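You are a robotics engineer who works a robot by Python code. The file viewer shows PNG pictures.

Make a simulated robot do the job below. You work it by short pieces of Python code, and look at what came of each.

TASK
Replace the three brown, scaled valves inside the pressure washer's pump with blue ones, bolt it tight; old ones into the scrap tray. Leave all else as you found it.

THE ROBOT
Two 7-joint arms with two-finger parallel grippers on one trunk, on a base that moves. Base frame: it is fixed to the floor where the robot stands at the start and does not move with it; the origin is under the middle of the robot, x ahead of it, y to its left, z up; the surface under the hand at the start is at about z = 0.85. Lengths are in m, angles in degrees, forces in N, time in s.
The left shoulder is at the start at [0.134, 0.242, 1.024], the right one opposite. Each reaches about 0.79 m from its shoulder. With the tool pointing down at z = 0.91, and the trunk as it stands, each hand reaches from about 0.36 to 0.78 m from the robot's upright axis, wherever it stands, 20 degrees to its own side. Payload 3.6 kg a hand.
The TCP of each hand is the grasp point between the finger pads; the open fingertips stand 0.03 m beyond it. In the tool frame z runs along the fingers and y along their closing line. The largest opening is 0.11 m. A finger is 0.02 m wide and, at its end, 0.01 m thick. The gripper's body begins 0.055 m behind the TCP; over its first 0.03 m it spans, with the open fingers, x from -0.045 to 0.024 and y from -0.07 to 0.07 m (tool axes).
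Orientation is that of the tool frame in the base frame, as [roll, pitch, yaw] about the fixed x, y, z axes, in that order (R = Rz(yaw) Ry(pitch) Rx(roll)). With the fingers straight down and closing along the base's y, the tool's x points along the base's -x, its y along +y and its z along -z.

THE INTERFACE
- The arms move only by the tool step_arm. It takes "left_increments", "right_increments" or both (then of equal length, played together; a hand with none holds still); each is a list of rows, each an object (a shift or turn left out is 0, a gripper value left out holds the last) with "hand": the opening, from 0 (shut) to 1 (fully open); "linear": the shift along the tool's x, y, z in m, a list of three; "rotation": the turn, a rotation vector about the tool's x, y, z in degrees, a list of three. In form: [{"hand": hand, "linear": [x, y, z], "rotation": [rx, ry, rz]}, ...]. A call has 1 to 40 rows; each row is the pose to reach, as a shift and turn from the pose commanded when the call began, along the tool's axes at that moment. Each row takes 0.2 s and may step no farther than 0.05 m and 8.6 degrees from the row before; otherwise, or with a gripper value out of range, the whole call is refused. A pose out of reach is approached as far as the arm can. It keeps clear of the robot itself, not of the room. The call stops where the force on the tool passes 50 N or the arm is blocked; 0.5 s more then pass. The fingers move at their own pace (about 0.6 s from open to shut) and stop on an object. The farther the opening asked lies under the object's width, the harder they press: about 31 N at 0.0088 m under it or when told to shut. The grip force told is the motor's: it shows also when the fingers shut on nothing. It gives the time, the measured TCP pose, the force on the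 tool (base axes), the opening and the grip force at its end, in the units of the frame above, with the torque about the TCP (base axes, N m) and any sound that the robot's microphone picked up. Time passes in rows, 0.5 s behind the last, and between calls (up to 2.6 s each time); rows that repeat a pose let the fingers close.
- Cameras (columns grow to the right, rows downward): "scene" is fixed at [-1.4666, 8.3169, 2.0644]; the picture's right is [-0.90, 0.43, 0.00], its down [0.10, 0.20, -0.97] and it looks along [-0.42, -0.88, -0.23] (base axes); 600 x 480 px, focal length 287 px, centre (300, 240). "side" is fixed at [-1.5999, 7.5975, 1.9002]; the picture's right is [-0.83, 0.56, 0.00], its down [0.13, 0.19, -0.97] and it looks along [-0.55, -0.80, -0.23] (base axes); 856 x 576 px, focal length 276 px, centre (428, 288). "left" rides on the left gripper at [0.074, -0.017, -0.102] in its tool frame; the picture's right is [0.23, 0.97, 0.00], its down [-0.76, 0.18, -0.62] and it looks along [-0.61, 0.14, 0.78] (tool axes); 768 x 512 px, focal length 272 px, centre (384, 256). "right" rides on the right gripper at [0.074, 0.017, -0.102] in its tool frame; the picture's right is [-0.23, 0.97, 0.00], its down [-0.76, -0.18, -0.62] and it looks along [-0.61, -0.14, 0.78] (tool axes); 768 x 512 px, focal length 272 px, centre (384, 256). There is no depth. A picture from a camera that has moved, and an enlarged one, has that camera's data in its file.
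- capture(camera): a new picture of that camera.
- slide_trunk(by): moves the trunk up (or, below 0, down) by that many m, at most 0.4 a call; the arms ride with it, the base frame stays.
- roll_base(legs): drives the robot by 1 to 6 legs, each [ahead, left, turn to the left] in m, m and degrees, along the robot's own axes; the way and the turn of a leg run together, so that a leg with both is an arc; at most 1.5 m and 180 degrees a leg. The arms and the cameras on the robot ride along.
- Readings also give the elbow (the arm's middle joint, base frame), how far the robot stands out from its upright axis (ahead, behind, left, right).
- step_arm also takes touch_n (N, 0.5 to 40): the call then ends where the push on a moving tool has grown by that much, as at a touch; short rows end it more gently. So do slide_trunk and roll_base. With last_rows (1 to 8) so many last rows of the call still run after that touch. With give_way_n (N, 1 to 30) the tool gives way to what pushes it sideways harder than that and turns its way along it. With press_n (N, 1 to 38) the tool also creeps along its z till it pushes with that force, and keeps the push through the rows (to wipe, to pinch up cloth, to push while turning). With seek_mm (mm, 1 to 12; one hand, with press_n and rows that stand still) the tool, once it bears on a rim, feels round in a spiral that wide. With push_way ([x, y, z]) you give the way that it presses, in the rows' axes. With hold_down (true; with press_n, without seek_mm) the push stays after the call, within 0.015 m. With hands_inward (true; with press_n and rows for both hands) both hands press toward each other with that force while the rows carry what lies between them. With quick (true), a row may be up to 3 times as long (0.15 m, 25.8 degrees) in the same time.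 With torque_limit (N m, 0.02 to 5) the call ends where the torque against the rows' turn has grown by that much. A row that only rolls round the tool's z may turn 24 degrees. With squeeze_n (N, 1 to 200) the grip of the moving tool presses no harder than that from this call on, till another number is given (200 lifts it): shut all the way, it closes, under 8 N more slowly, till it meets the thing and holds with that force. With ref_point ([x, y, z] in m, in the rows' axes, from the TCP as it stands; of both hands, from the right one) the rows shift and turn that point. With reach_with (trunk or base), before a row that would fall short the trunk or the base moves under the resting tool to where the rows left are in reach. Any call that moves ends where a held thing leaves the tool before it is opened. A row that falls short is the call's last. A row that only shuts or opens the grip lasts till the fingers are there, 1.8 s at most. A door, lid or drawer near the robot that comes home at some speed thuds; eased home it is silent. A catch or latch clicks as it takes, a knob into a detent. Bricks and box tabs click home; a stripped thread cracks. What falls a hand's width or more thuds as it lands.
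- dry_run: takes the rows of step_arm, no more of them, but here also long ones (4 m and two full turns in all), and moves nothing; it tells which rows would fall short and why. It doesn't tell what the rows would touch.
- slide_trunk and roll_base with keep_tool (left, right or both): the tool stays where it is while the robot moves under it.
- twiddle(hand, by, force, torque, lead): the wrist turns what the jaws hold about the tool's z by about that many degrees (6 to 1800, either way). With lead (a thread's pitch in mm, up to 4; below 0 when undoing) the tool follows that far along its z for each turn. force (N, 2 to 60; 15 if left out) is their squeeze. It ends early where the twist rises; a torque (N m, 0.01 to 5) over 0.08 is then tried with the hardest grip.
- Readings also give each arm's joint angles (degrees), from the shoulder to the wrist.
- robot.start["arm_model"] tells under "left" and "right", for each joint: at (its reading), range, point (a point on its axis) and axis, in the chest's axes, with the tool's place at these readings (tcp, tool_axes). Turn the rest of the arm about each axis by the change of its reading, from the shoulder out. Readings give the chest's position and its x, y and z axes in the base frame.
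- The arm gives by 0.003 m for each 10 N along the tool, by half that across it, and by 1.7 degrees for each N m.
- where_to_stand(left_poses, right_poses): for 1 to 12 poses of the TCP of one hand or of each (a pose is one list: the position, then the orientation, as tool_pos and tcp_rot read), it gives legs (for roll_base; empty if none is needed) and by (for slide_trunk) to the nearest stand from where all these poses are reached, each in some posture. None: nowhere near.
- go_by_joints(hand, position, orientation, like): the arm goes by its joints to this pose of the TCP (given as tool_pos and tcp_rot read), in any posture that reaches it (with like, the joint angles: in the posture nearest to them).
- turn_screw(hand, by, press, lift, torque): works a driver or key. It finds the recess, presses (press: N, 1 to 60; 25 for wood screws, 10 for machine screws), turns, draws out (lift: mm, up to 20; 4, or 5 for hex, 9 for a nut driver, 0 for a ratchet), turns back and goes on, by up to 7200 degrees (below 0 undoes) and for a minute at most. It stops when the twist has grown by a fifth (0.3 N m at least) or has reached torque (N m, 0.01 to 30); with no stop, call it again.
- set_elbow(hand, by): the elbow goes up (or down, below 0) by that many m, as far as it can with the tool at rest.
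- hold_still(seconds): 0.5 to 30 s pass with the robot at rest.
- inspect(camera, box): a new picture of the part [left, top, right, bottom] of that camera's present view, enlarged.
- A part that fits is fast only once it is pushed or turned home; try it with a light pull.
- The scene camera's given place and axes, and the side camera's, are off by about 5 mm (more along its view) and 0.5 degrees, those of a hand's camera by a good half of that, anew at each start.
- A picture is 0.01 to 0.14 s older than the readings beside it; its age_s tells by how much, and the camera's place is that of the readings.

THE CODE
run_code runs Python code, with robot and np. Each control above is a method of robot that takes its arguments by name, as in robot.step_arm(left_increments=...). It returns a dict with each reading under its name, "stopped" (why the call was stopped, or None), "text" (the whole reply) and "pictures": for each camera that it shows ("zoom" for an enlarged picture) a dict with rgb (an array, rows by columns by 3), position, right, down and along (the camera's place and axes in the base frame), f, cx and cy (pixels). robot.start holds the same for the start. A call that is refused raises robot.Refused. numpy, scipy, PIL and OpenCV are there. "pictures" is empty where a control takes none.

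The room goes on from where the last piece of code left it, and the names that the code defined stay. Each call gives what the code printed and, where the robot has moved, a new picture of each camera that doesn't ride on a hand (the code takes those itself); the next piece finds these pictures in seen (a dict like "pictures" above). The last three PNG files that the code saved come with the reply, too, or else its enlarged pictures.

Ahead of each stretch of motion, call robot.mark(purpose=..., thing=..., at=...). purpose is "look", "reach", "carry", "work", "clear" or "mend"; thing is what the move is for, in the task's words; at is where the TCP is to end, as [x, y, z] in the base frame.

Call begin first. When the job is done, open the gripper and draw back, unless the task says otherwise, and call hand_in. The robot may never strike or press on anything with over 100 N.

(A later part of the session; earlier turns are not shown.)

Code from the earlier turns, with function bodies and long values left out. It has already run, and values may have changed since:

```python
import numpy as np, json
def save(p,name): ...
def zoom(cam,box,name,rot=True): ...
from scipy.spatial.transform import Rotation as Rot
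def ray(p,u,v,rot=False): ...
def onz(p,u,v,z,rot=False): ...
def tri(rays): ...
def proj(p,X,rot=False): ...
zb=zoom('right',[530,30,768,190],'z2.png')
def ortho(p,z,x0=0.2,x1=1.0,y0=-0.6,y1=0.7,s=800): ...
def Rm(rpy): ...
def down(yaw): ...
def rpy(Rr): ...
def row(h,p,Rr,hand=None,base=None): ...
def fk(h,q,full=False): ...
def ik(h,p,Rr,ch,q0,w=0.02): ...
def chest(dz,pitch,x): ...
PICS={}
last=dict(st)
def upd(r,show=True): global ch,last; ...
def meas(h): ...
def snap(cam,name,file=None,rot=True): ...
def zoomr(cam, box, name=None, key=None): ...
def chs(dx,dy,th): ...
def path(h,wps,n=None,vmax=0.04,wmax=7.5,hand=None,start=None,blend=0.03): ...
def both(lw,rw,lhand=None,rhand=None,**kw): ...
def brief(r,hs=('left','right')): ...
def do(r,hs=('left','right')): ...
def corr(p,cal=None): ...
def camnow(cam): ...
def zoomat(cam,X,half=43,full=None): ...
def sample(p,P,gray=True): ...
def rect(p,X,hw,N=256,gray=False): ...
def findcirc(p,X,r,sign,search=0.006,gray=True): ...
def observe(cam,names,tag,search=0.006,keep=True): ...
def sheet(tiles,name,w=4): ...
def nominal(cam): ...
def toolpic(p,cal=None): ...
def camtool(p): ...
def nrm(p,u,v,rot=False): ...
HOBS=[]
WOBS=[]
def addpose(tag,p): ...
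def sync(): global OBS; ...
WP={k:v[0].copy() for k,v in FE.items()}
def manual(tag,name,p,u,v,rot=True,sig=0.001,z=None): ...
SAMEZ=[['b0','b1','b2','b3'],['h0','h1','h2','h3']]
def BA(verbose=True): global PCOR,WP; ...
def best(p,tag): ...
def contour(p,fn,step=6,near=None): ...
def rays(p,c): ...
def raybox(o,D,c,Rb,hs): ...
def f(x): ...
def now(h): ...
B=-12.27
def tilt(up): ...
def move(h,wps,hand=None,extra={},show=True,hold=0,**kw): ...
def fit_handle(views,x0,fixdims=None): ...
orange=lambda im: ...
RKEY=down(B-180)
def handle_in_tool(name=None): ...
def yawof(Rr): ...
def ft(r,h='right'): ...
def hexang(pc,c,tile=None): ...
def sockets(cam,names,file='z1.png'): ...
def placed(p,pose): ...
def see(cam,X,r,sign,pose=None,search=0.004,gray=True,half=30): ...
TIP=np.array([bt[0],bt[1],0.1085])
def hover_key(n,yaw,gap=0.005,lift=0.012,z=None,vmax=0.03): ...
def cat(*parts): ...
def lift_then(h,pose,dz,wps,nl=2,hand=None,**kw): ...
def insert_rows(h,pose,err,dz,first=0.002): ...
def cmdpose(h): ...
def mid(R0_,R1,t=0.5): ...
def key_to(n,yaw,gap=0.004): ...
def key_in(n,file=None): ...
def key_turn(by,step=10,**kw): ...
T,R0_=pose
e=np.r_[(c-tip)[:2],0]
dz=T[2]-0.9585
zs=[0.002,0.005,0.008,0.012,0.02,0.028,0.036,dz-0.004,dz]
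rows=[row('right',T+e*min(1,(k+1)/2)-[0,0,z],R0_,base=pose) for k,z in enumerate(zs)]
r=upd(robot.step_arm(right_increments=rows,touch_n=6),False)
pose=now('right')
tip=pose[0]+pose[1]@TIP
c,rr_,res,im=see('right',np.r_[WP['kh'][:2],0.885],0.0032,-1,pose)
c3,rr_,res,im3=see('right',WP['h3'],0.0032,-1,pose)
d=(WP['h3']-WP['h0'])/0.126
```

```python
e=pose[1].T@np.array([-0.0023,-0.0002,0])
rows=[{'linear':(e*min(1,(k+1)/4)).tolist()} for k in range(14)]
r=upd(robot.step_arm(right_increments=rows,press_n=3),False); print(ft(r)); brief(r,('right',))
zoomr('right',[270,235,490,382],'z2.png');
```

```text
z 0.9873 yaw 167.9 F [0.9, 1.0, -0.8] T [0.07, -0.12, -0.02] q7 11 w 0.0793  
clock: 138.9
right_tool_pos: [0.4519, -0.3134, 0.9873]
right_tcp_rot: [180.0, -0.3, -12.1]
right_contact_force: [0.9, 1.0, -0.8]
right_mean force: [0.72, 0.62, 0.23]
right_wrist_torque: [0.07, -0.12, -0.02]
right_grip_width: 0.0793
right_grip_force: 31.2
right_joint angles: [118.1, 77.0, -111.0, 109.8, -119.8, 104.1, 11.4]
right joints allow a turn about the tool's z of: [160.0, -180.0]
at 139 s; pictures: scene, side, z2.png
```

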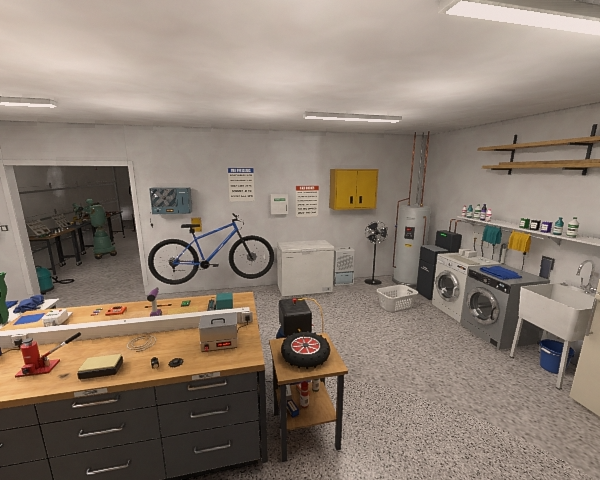

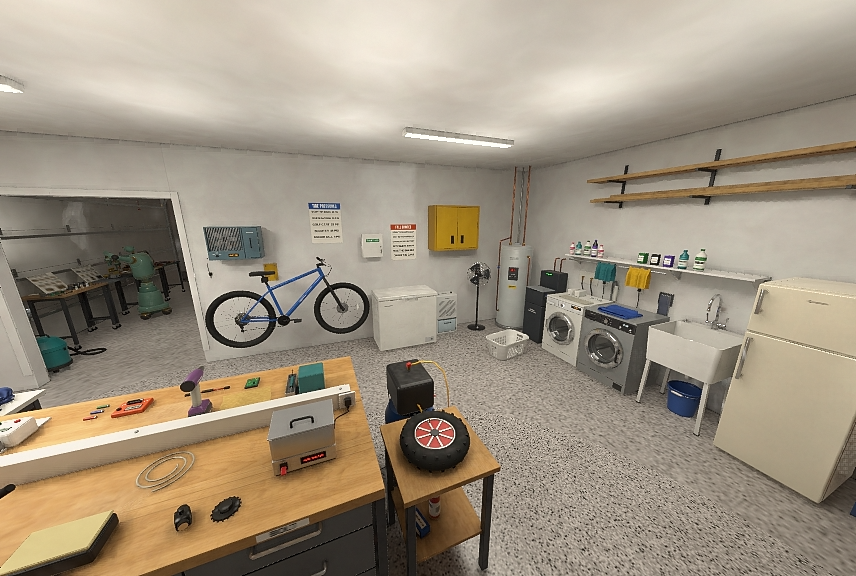

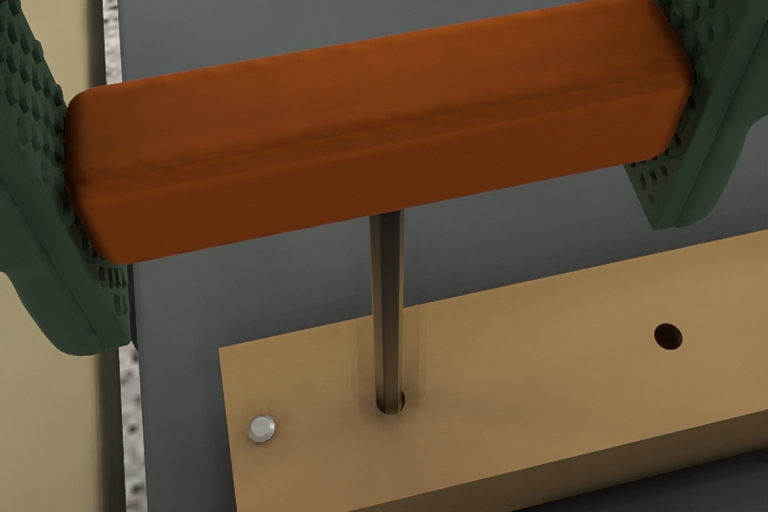

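```python
pose=now('right'); T,R0_=pose
rows=[row('right',T+np.array([0.0008,0.0005,0])-[0,0,z],R0_,base=pose) for z in (0.005,0.010,0.015,0.020,0.023,0.025,0.0265,0.028)]
r=upd(robot.step_arm(right_increments=rows,touch_n=4),False); print(ft(r))
assert r['right_tool_pos'][2]<0.963
robot.mark(purpose='clear',thing='hex key',at=(np.array(r['right_tool_pos'])+[0,0,0.06]).tolist())
r=upd(robot.step_arm(right_increments=[{'hand':0.95}]),False); print(ft(r))
YB=-132.0; RB=down(YB)
tgt=WP['b0']+[0,0,0.03+0.012]
robot.mark(purpose='reach',thing='cover bolt 1',at=tgt.tolist())
pose=now('right'); T,R0_=pose
rows=path('right',[(T+[0,0,0.06],R0_),((0.44,-0.15,1.06),mid(R0_,RB,0.6)),(tgt+[0,-0.02,0.012],RB),(tgt,RB)],start=pose,hand=(0.2,0.35),blend=0.015)
r=upd(robot.step_arm(right_increments=rows),False); print(ft(r))
snap('right','R8','z1.png'); zoomr('right',[320,265,450,352],'z2.png','R8f');
```

```text
z 0.9592 yaw 167.9 F [0.0, -0.9, 1.5] T [0.0, -0.01, -0.03] q7 14 w 0.0793  
z 0.9580 yaw 167.9 F [0.5, 0.1, -0.1] T [-0.01, 0.03, 0.02] q7 14 w 0.1041  
z 1.0410 yaw -132.3 F [0.1, 0.3, -0.3] T [0.03, 0.0, 0.01] q7 10 w 0.0220
at 145 s; pictures: scene, side, z1.png, z2.png
```

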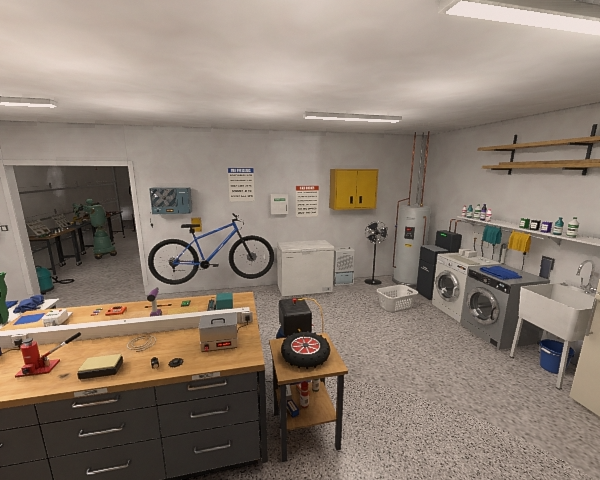

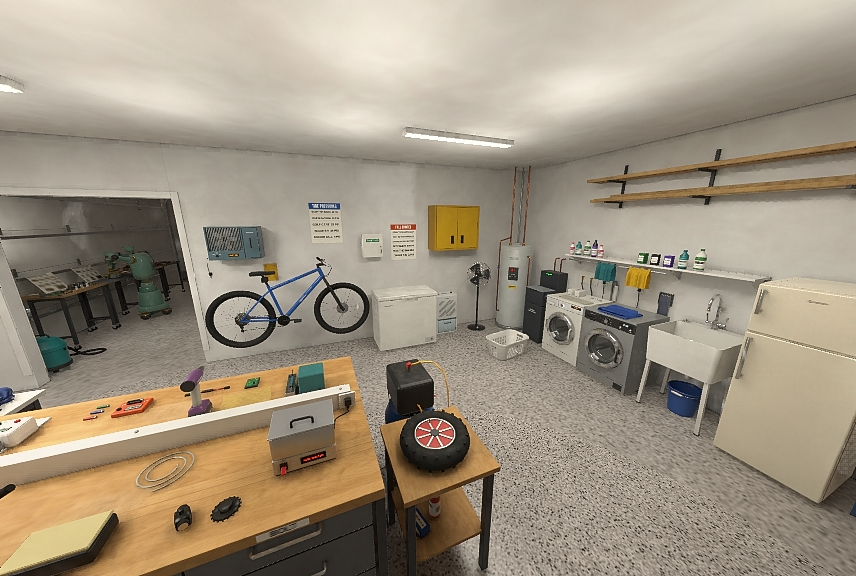

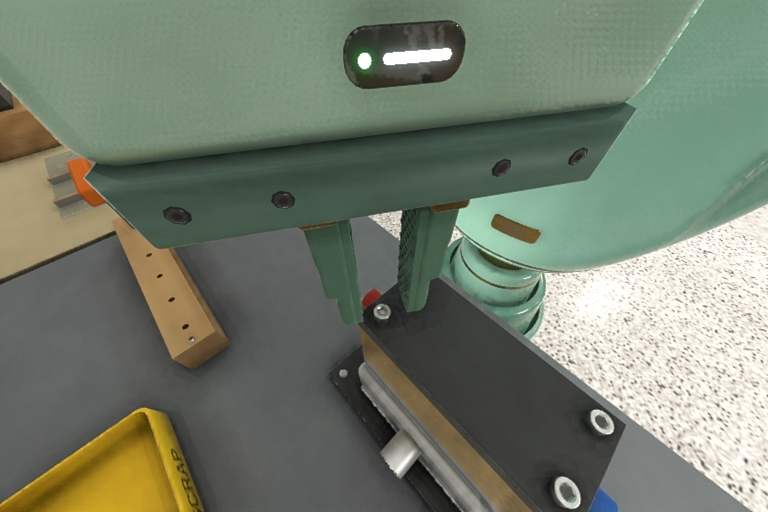

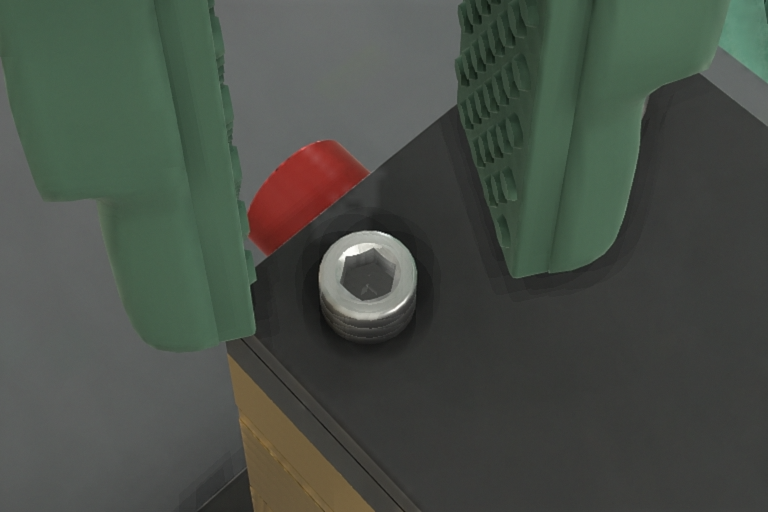

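```python
pf=PICS['R8f']
HOBS.append(('right','tip',1,1,0.022,nrm(pf,255,334,True),0.0015)); HOBS.append(('right','tip',1,-1,0.022,nrm(pf,513,277,True),0.0015))
_,t2=observe('right',['b0','b2','b3','h0','h1','h2','h3'],'R8',search=0.003); sync()
zc1=zoomr('right',[510,400,660,500],'z1.png','R8c')
manual('R5','c0',PICS['R5tip'],311,454,z=0.992); manual('R8','c0',pf,227,342,z=0.992); manual('R0','c0',zb,733,156,z=0.992)
manual('R5','c1',PICS['R5tip'],236,77,z=0.992); manual('R0','c1',zb,643,441,z=0.992)
manual('R0','c2',zb,18,449,z=0.992); manual('R0','c3',zb,212,164,z=0.992)
SAMEZ.append(['c0','c1','c2','c3'])
BA()
```

```text
R8 b0 [0.4147 0.058  0.998 ] d mm [-0.5 -0.6] r 4.90 res 0.02 sc 109
R8 b2 [0.4027 0.1733 0.998 ] d mm [-0.7 -0.4] r 4.89 res 0.02 sc 100
R8 b3 [0.438  0.1656 0.998 ] d mm [-0.6 -0.4] r 4.88 res 0.02 sc 126
R8 h0 [ 0.4941 -0.1279  0.8851] d mm [-0.4 -0.3] r 3.15 res 0.02 sc 68
R8 h1 [ 0.4852 -0.1688  0.8851] d mm [-0.4 -0.2] r 3.15 res 0.03 sc 66
R8 h2 [ 0.4763 -0.2098  0.8851] d mm [-0.3 -0.2] r 3.14 res 0.04 sc 70
R8 h3 [ 0.4673 -0.2508  0.8851] d mm [-0.3 -0. ] r 3.14 res 0.04 sc 66
left tool-frame shift mm [2.89 2.04 1.42] +- [0.9 1.  1.1] rot deg [ 0.03 -0.06  0.01] +- [0.12 0.1  0.09]
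right tool-frame shift mm [-1.82 -2.75  0.42] +- [0.2 0.5 0.7] rot deg [-0.02  0.27  0.06] +- [0.08 0.05 0.04]
{'w': np.float64(9.72), 'd': np.float64(0.91), 'zt': np.float64(29.92), 'sx': np.float64(23.08), 'sz': np.float64(-64.3), 'si': np.float64(25.35), 'so': np.float64(46.23)}
hand res 0.6 world res rms 1.71 max 15.7 ('R8', 'c0') pose corr mm rms 0.27
b0 [0.4152 0.0586 0.998 ] [0.3 0.3 0.8]
b1 [0.38   0.0663 0.998 ] [0.3 0.3 0.8]
b2 [0.4034 0.1737 0.9981] [0.3 0.4 0.8]
b3 [0.4386 0.1661 0.9981] [0.3 0.4 0.8]
c0 [0.4238 0.0469 0.9893] [0.4 0.4 1. ]
c1 [0.3664 0.0584 0.9894] [0.4 0.4 1. ]
c2 [0.395  0.1888 0.9894] [0.5 0.8 1. ]
c3 [0.4516 0.1765 0.9894] [0.5 0.8 1. ]
h0 [ 0.4944 -0.1275  0.8853] [0.3 0.3 0.9]
h1 [ 0.4854 -0.1686  0.8853] [0.3 0.3 0.9]
h2 [ 0.4765 -0.2096  0.8853] [0.3 0.3 0.9]
h3 [ 0.4675 -0.2507  0.8853] [0.3 0.3 0.9]
rc1 [ 0.4659 -0.3515  0.8853] [0.4 0.4 0.9]
rc2 [ 0.4269 -0.343   0.8853] [0.4 0.4 0.9]
at 145 s; pictures: z1.png
```

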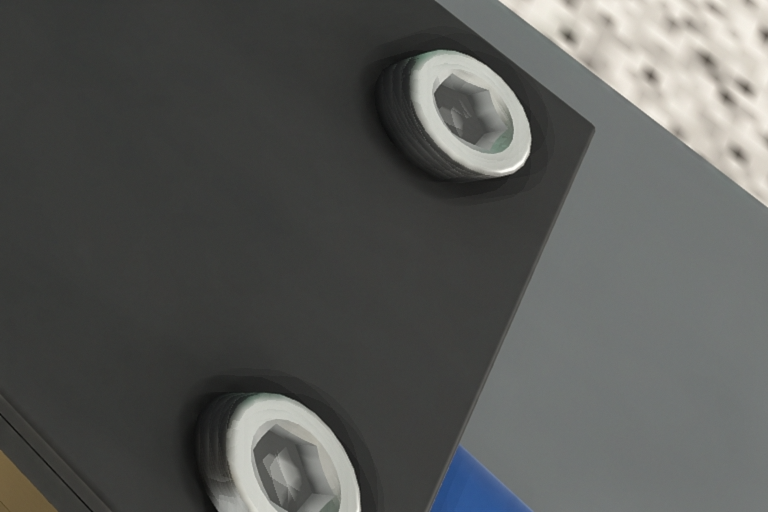

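```python
WOBS[:]=[w for w in WOBS if not(w[0]=='R8' and w[1]=='c0')]
manual('R8','c2',zc1,594,128)
BA(False); print({k:WP[k] for k in('c0','c1','c2','c3','b0')})
pose=now('right'); c,rr_,res,im=see('right',WP['b0'],0.0049,1,pose); print(c,pose[0],rpy(pose[1]))
```

```text
{'c0': array([0.4234, 0.0459, 0.9917]), 'c1': array([0.3668, 0.0578, 0.9917]), 'c2': array([0.3951, 0.1865, 0.9917]), 'c3': array([0.4512, 0.1743, 0.9917]), 'b0': array([0.415 , 0.0585, 0.9979])}
[0.4149 0.0584 0.9979] [0.4157 0.0581 1.0413] [-179.5874162127151, -0.0977085114741732, 47.743026200311654]
at 145 s; pictures: 237_zoom.png
```

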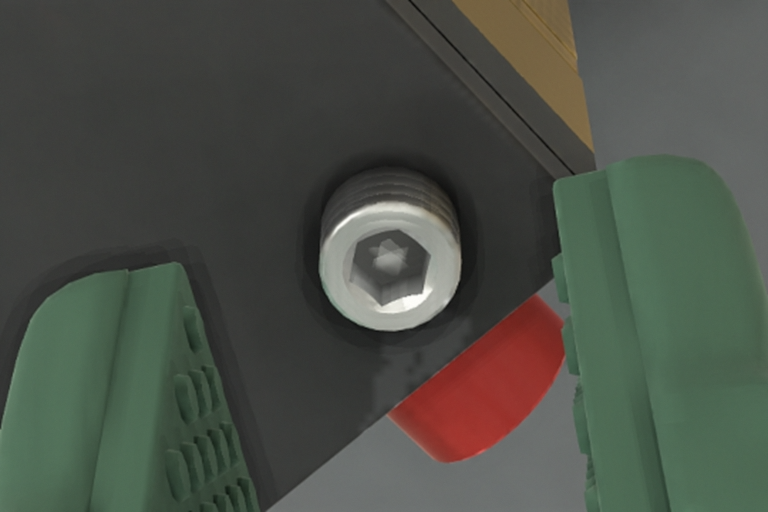

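```python
def go(h,p,Rr,n=None,hand=None,pose=None,last_slow=True,**extra):
    pose=pose or now(h); T,R0_=pose; d=np.linalg.norm(np.array(p)-T)
    n=n or max(2,int(np.ceil(d/0.008))+1)
    us=[1-(1-(k+1)/n)**1.7 for k in range(n)]
    rows=[row(h,T+(np.array(p)-T)*u,mid(R0_,Rr,u),hand,base=pose) for u in us]
    r=upd(robot.step_arm(**{h+'_increments':rows},**extra),False); print(ft(r,h)); return r
robot.mark(purpose='reach',thing='cover bolt 1',at=[c[0],c[1],1.0229])
r=go('right',[c[0],c[1],1.0229],RB,n=4,hand=0.17,pose=pose,touch_n=3)
pose=now('right'); c2,rr_,res,im=see('right',WP['b0'],0.0049,1,pose); print('bolt in tool',pose[1].T@(c2-pose[0]),rpy(pose[1]))
zoomr('right',[340,275,430,335],'z1.png');
```

```text
z 1.0224 yaw -132.0 F [-0.6, -0.5, 0.5] T [0.02, 0.01, 0.03] q7 12 w 0.0189  
bolt in tool [0.0006 0.0003 0.0243] [179.83601191997482, 0.2434254415595272, 48.12155200011844]
at 146 s; pictures: scene, side, z1.png
```

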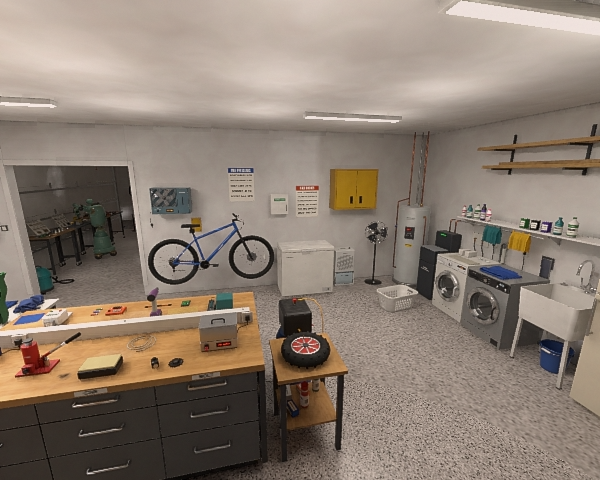

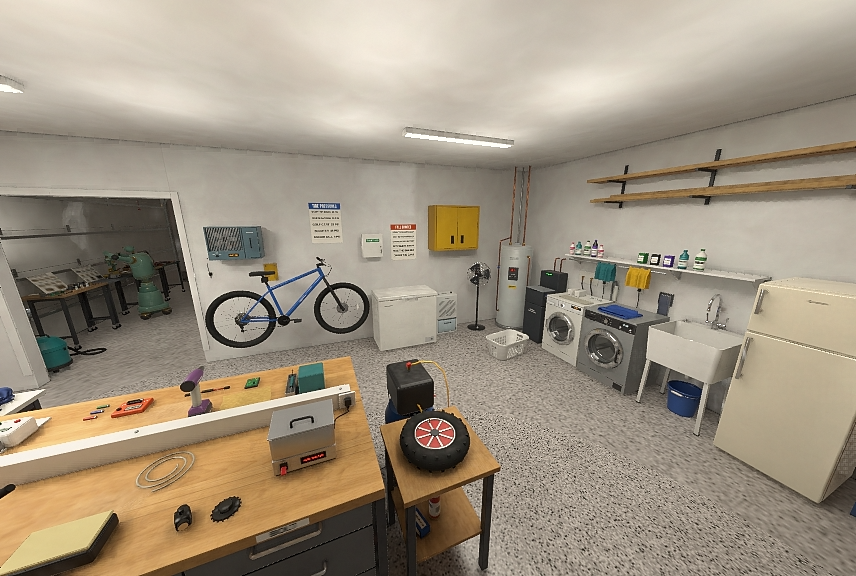

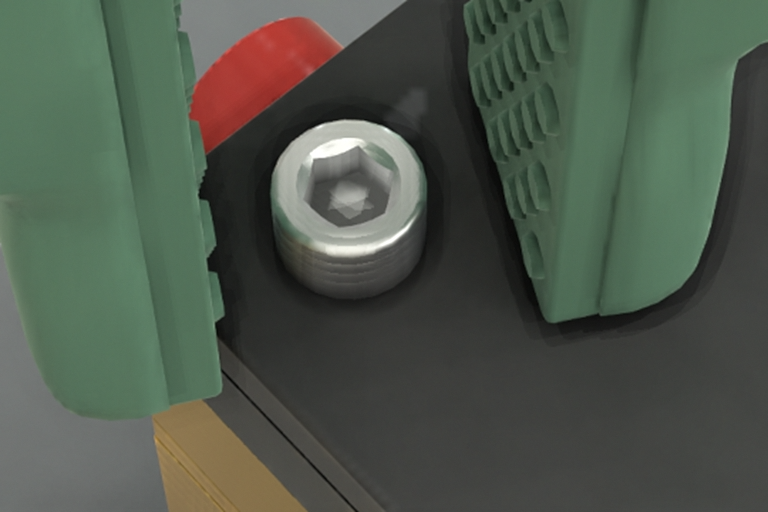

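```python
robot.mark(purpose='work',thing='unscrew cover bolt 1 by hand',at=[c[0],c[1],1.028])
r=do(robot.twiddle(hand='right',by=-1800,force=15,lead=-1.0),('right',))
snap('right','R9','z2.png'); zoomr('right',[340,275,430,335],'z1.png');
```

```text
clock: 212.4
right_tool_pos: [0.4163, 0.0577, 1.0246]
right_tcp_rot: [-179.9, -0.5, -150.7]
right_contact_force: [-0.2, -0.3, -0.1]
right_mean force: [-0.34, -0.04, 0.43]
right_wrist_torque: [-0.02, 0.0, -0.01]
right_grip_width: 0.0168
right_grip_force: 0.1
right_joint angles: [122.6, 19.4, -106.8, 113.1, -97.9, 88.7, -147.6]
fingers rolled: -1060.0
strokes: 7
at 212 s; pictures: scene, side, z2.png, z1.png
```

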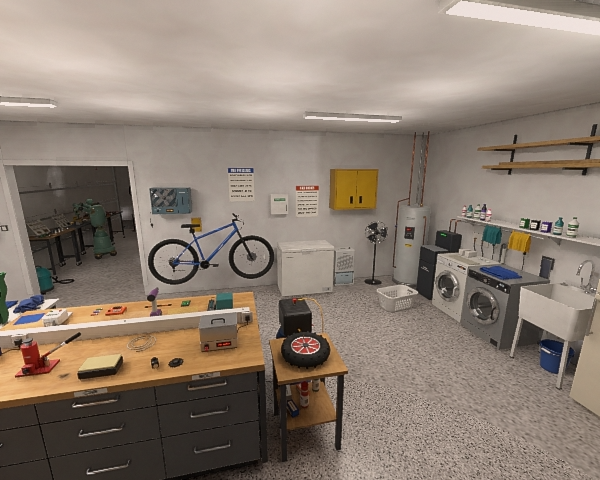

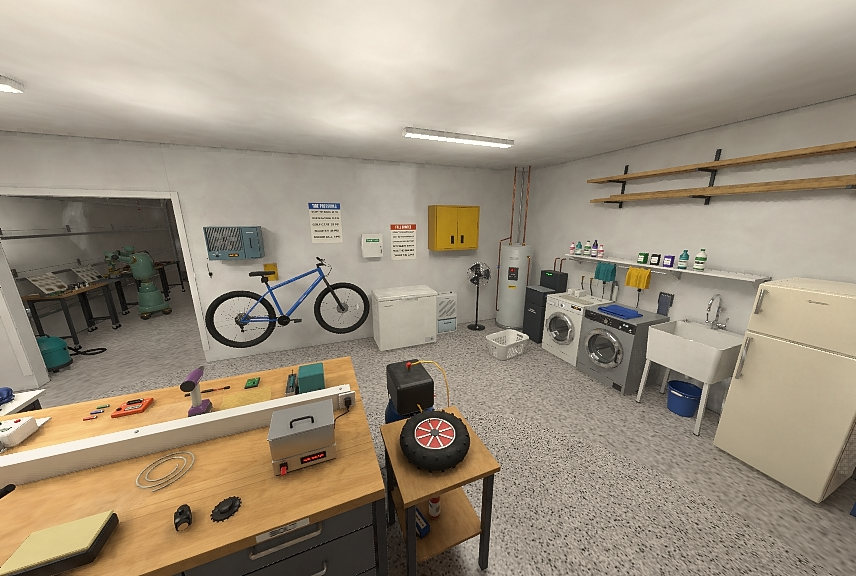

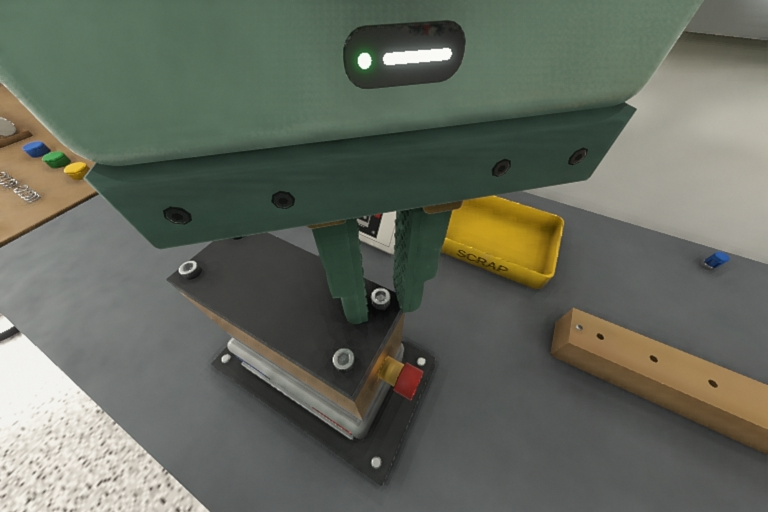

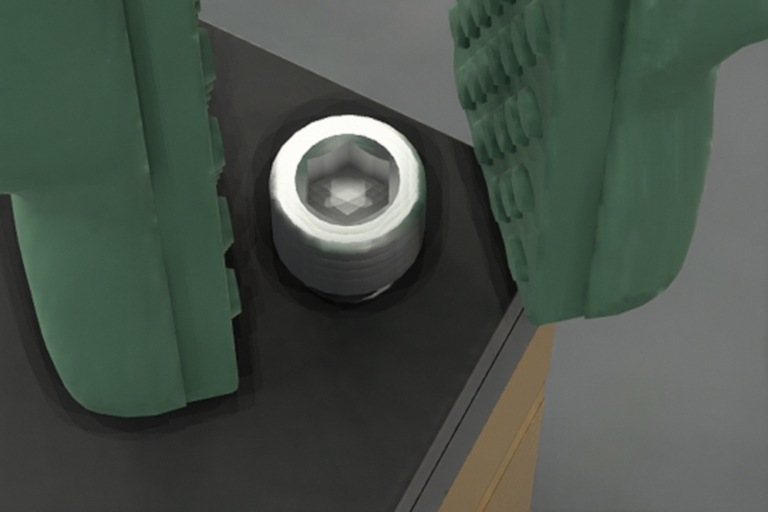

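```python
r=do(robot.twiddle(hand='right',by=-1800,force=15,lead=-1.0),('right',))
snap('right','R9','z2.png'); zoomr('right',[340,275,430,335],'z1.png');
```

```text
clock: 250.9
right_tool_pos: [0.416, 0.0586, 1.031]
right_tcp_rot: [-179.8, -1.2, -150.0]
right_contact_force: [-0.3, 0.4, -0.3]
right_wrist_torque: [0.01, 0.02, 0.01]
right_grip_width: 0.009
right_grip_force: 15.6
right_joint angles: [123.2, 19.2, -106.3, 112.3, -97.0, 89.9, -149.3]
fingers rolled: -540.0
strokes: 4
stopped: it has come off its thread and is still held
STOPPED: it has come off its thread and is still held
at 251 s; pictures: scene, side, z2.png, z1.png
```

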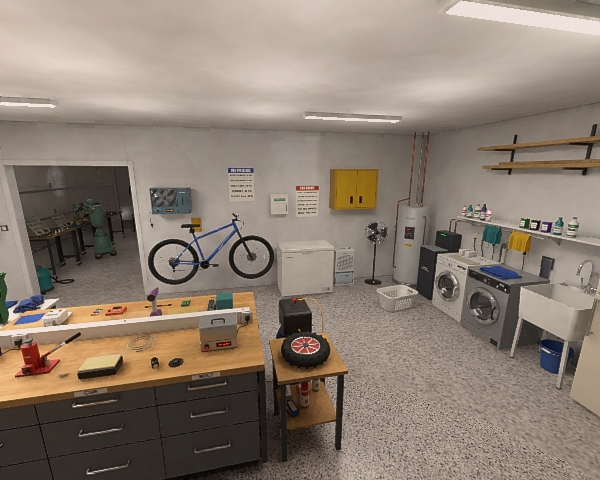

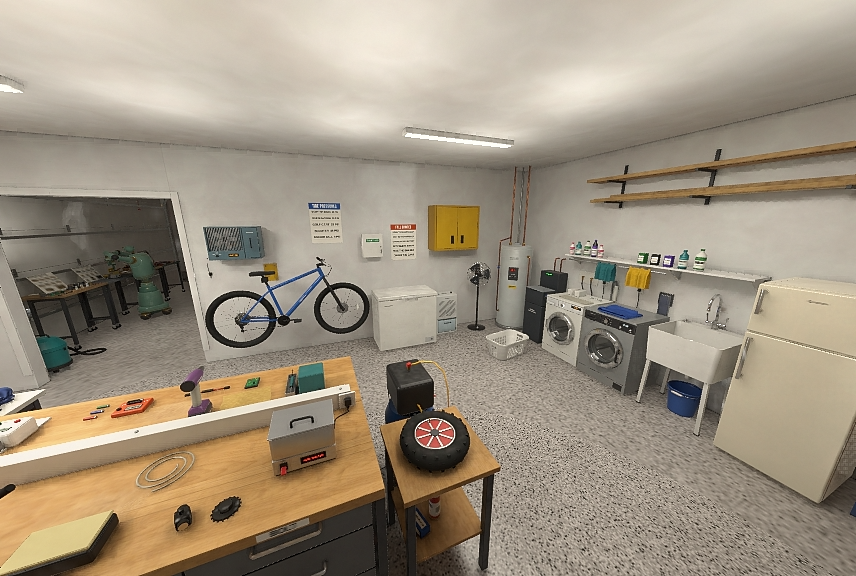

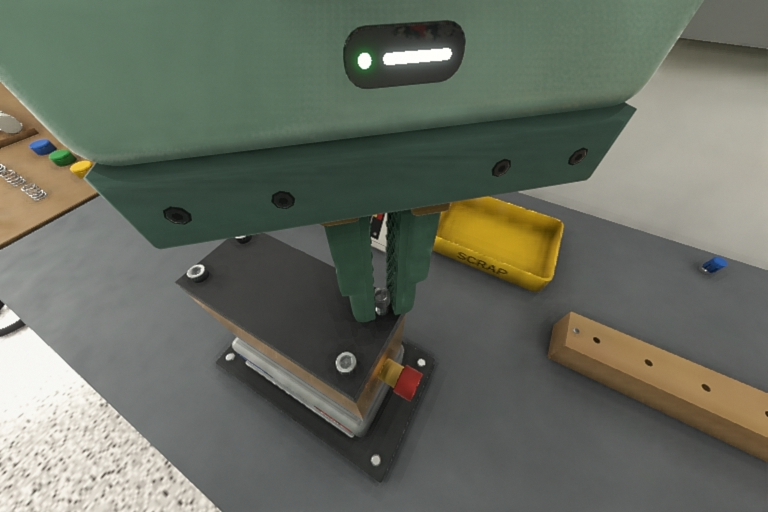

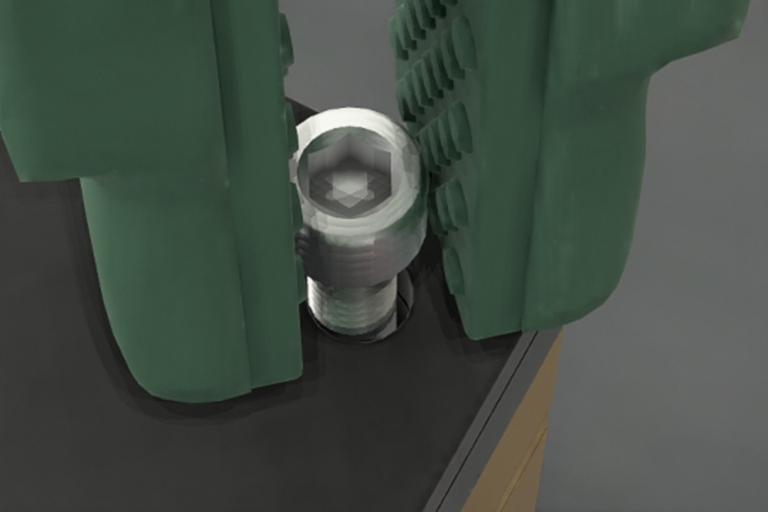

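```python
pose=now('right'); T,R0_=pose
robot.mark(purpose='carry',thing='cover bolt 1 to the rack',at=[WP['h0'][0],WP['h0'][1],0.96])
rows=[row('right',T+[0,0,z],R0_,0.0,base=pose) for z in (0.004,0.015,0.032,0.052,0.072,0.087,0.094)]
r=upd(robot.step_arm(right_increments=rows,squeeze_n=200),False); print(ft(r))
snap('right','R10','z2.png'); zoomr('right',[325,285,445,365],'z1.png','R10b');
```

```text
z 1.1239 yaw 30.0 F [-0.7, 0.0, -0.9] T [-0.03, -0.01, -0.01] q7 -159 w 0.0086
at 253 s; pictures: scene, side, z2.png, z1.png
```

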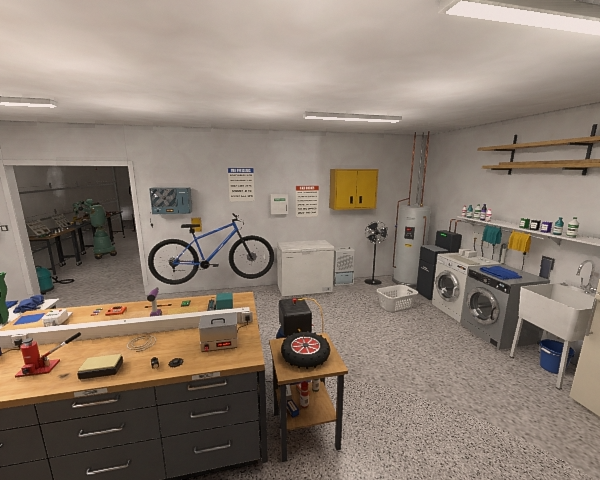

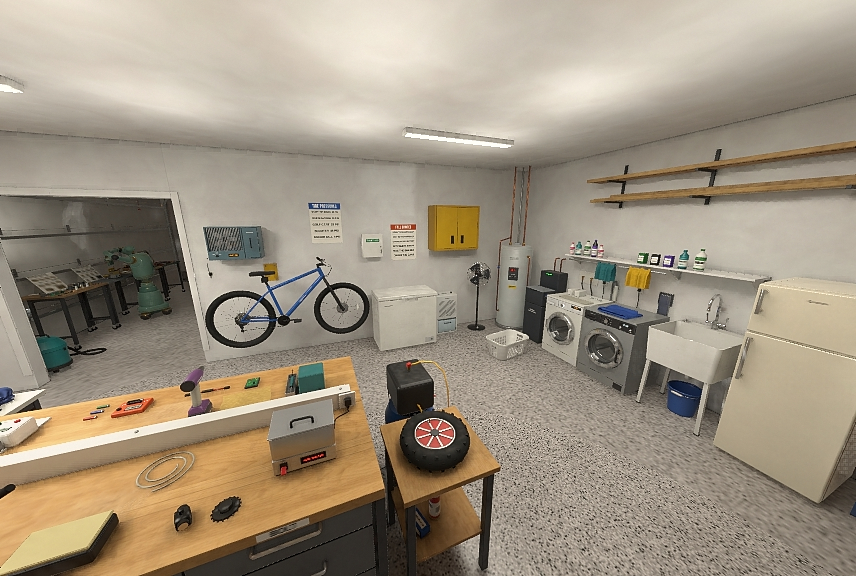

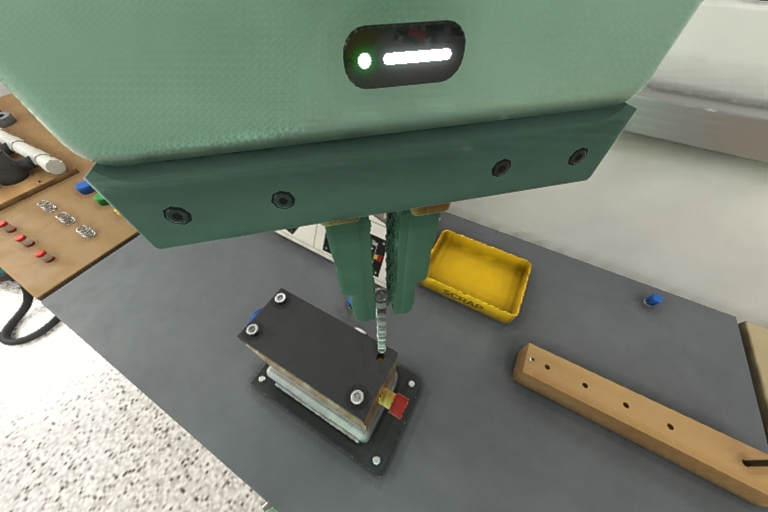

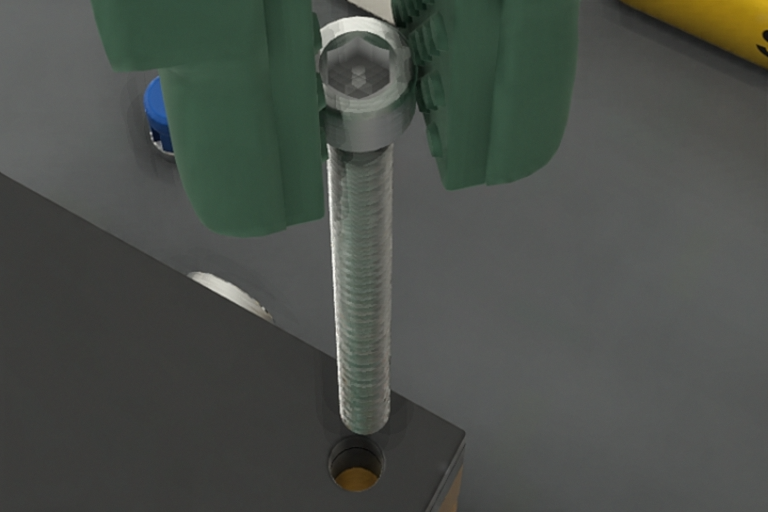

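```python
pose=now('right'); pb=zoomr('right',[358,326,406,358],'z1.png','R10t'); 
q=placed(PICS['R10b'],pose); qt=toolpic(PICS['R10b'])
hd=onz(qt,364,64,0.0238,True); print('head in tool',hd,'world',pose[0]+pose[1]@hd,rpy(pose[1]))
for zt in (0.09,0.095,0.10,0.105,0.11,0.115):
    t=onz(qt,365,410,zt,True); dd=(t-qt['position'])@qt['along']; print(zt,t,'world',pose[0]+pose[1]@t,'dia',50/qt['f']*dd*1e3)
print('dia at top',64/qt['f']*(np.array([0,0,0.042])-qt['position'])@qt['along']*1e3)
c,rr_,res,im=see('right',np.r_[WP['b0'][:2],0.9918],0.0035,-1,pose); print(c,rr_,res); sheet([im],'z2.png',1)
```

```text
head in tool [-0.0001 -0.0005  0.0238] world [0.4149 0.0572 1.1004] [-179.8062077192734, -1.17456393739906, -149.95773310389552]
0.09 [0.0048 0.0013 0.09  ] world [0.4087 0.0553 1.0343] dia 5.540165370466266
0.095 [0.003  0.0009 0.095 ] world [0.4103 0.0558 1.0292] dia 5.684529043005535
0.1 [0.0013 0.0006 0.1   ] world [0.412  0.0563 1.0242] dia 5.828892715544804
0.105 [-0.0005  0.0002  0.105 ] world [0.4136 0.0568 1.0192] dia 5.973256388084072
0.11 [-0.0022 -0.0001  0.11  ] world [0.4152 0.0574 1.0141] dia 6.1176200606233415
0.115 [-0.004  -0.0005  0.115 ] world [0.4168 0.0579 1.0091] dia 6.26198373316261
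dia at top 5.824684111854406
[0.4154 0.0587 0.9918] 0.003675500118596259 0.093215988949549
at 253 s; pictures: z1.png, z2.png
```

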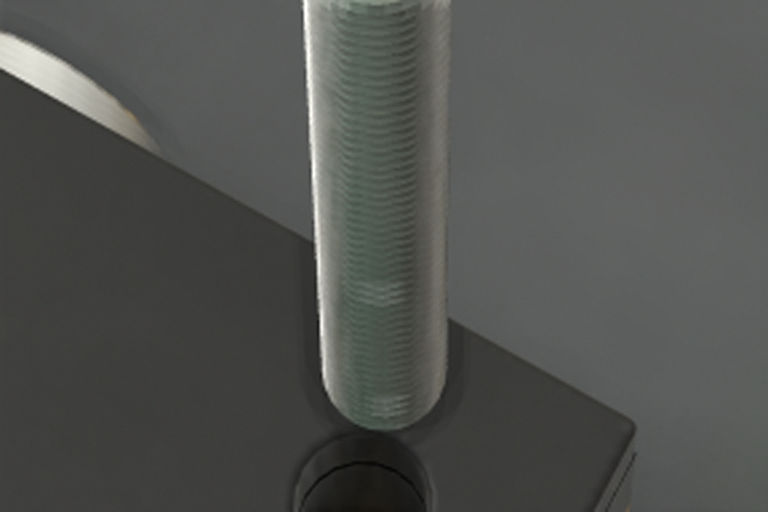

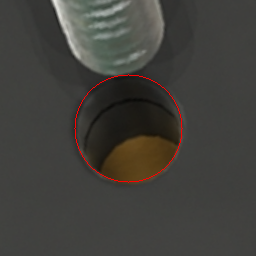

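```python
def Rz(a): return Rot.from_euler('z',a,degrees=True).as_matrix()
def aligned(yaw,axis):
    """tool orientation at this yaw that sets the tool-frame axis straight down"""
    a=np.array(axis,float); a/=np.linalg.norm(a)
    return down(yaw)@Rot.from_rotvec(np.cross(a,[0,0,1])).as_matrix()
def yawpath(R0_,y0,y1,R1,pts,h='right',pose=None,hand=None,fr=None,**kw):
    """waypoints pts; yaw goes from y0 to y1 (unwrapped), shared out by the fractions fr"""
    wps=[]
    for p,f_ in zip(pts,fr):
        Rr=Rz((y1-y0)*f_)@mid(R0_,Rz(y0-y1)@R1,f_)
        wps.append((p,Rr))
    return path(h,wps,start=pose,hand=hand,wmax=8.0,**kw)
BT=np.array([-0.0020,-0.0001,0.109]); BH=np.array([-0.0001,-0.0005,0.0238])
YR=B-90; Rr=aligned(YR,BT-BH); pose=now('right'); T,R0_=pose
tgt=WP['h0']+[0,0,0.010]-Rr@BT
rows=yawpath(R0_,yawof(R0_),YR,Rr,[(0.455,-0.04,1.115),tgt+[0,0,0.035],tgt],pose=pose,fr=[0.5,1,1],vmax=0.02)
print(len(rows),robot.dry_run(right_increments=rows)['text'])
r=upd(robot.step_arm(right_increments=rows),False); print(ft(r))
pose=now('right'); c,rr_,res,im=see('right',WP['h0'],0.0032,-1,pose); print(c,rr_,res,'err',(c-pose[0]-pose[1]@BT)*1e3,rpy(pose[1]),rpy(Rr))
sheet([im],'z2.png',1); pb=zoomr('right',[358,332,406,364],'z1.png')
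```

```text
20 every row is in reach
z 1.0040 yaw -102.1 F [-0.4, 0.1, 0.1] T [0.01, -0.03, 0.01] q7 -49 w 0.0086  
[ 0.4952 -0.1277  0.8851] 0.0031637296126389345 0.01459409623026718 err [ 0.8458  1.4697 -9.6749] [-179.87118518397514, -1.3751002006549018, 77.96355878540356] [-179.73103098898875, -1.2773864264504424, 77.7270015921803]
at 258 s; pictures: scene, side, z2.png, z1.png
```

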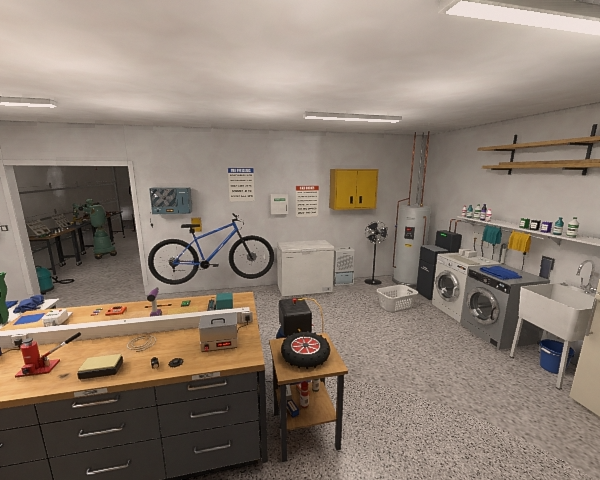

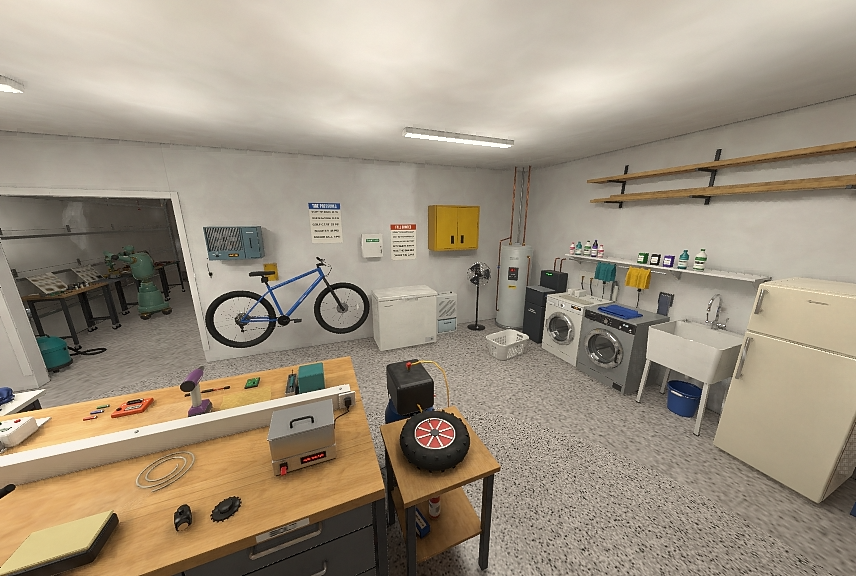

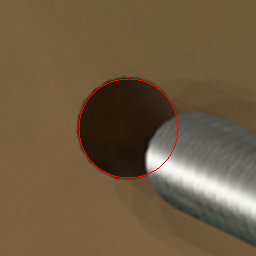

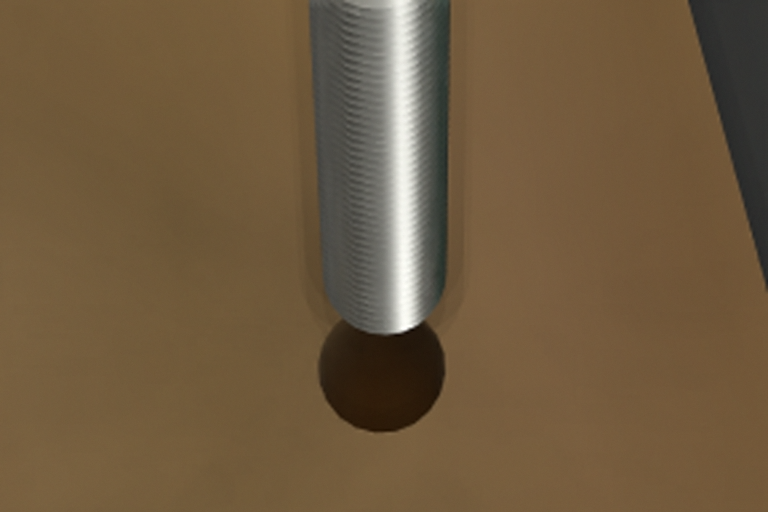

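```python
BT=onz(toolpic(pb),385,277,0.109,True); print(BT)
tip=pose[0]+pose[1]@BT; err=c-tip; print(err*1e3)
def peg_rows(h,pose,err,gap,depth,slow=0.0015,fast=0.006):
    T,R0_=pose; e=np.r_[err[:2],0]
    zs=[]; z=0
    while z<gap+depth-1e-6:
        stp=0.003 if z<gap-0.005 else slow if z<gap+0.004 else fast if z<gap+depth-0.008 else 0.002
        z=min(z+stp,gap+depth); zs.append(z)
    return [row(h,T+e*min(1,(k+1)/2)-[0,0,z],R0_,base=pose) for k,z in enumerate(zs)]
r=upd(robot.step_arm(right_increments=peg_rows('right',pose,err,-err[2],0.036),touch_n=2.5),False); print(ft(r))
pose=now('right'); print('tip',pose[0]+pose[1]@BT)
pb2=zoomr('right',[340,285,430,365],'z1.png')
```

```text
[-0.0017 -0.0001  0.109 ]
[ 0.7292  1.1543 -9.6828]
z 0.9935 yaw -102.5 F [0.0, 0.0, 0.4] T [-0.03, -0.01, 0.01] q7 -47 w 0.0086 stopped in row 8 (right hand): the force on the tool changed by as much as was asked; the commanded pose now lies on the row's line, as far along as the tool got 
tip [ 0.4962 -0.1259  0.8844]
at 260 s; pictures: scene, side, z1.png
```

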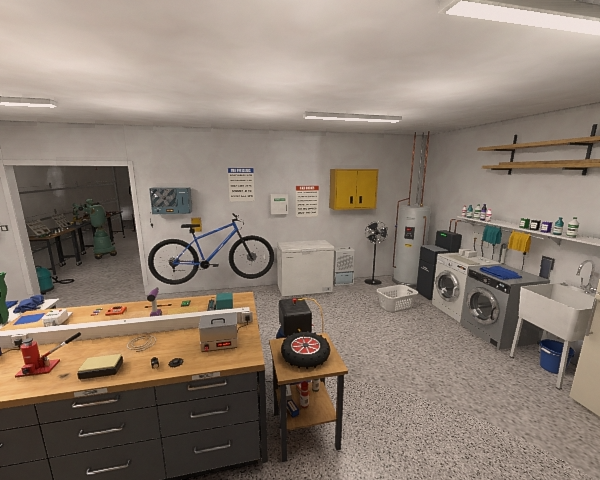

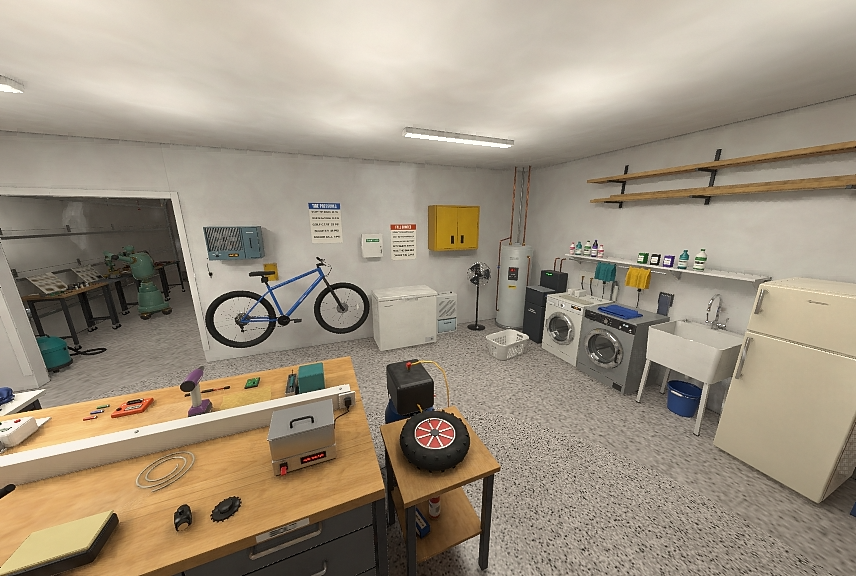

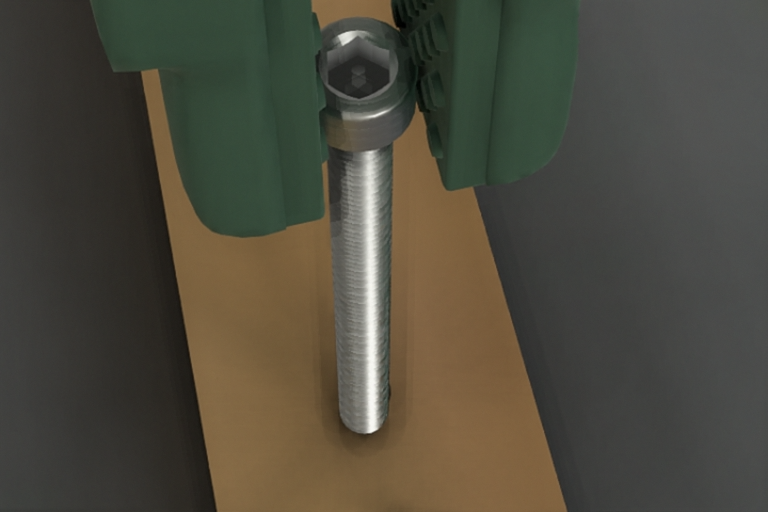

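```python
snap('right','R11','z2.png'); pb3=zoomr('right',[358,332,406,364],'z1.png'); zr=zoomr('right',[320,335,470,435],'z3.png')
print(pose[0],rpy(pose[1]),last['right_tool_pos'],camtool(camnow('right'))[0])
```

```text
[ 0.4962 -0.1268  0.9934] [-179.94394799945957, -1.3258179088021713, 77.51588904594084] [0.4969, -0.1282, 0.9935] [ 0.4955 -0.1253  0.9934]
at 260 s; pictures: z2.png, z1.png, z3.png
```

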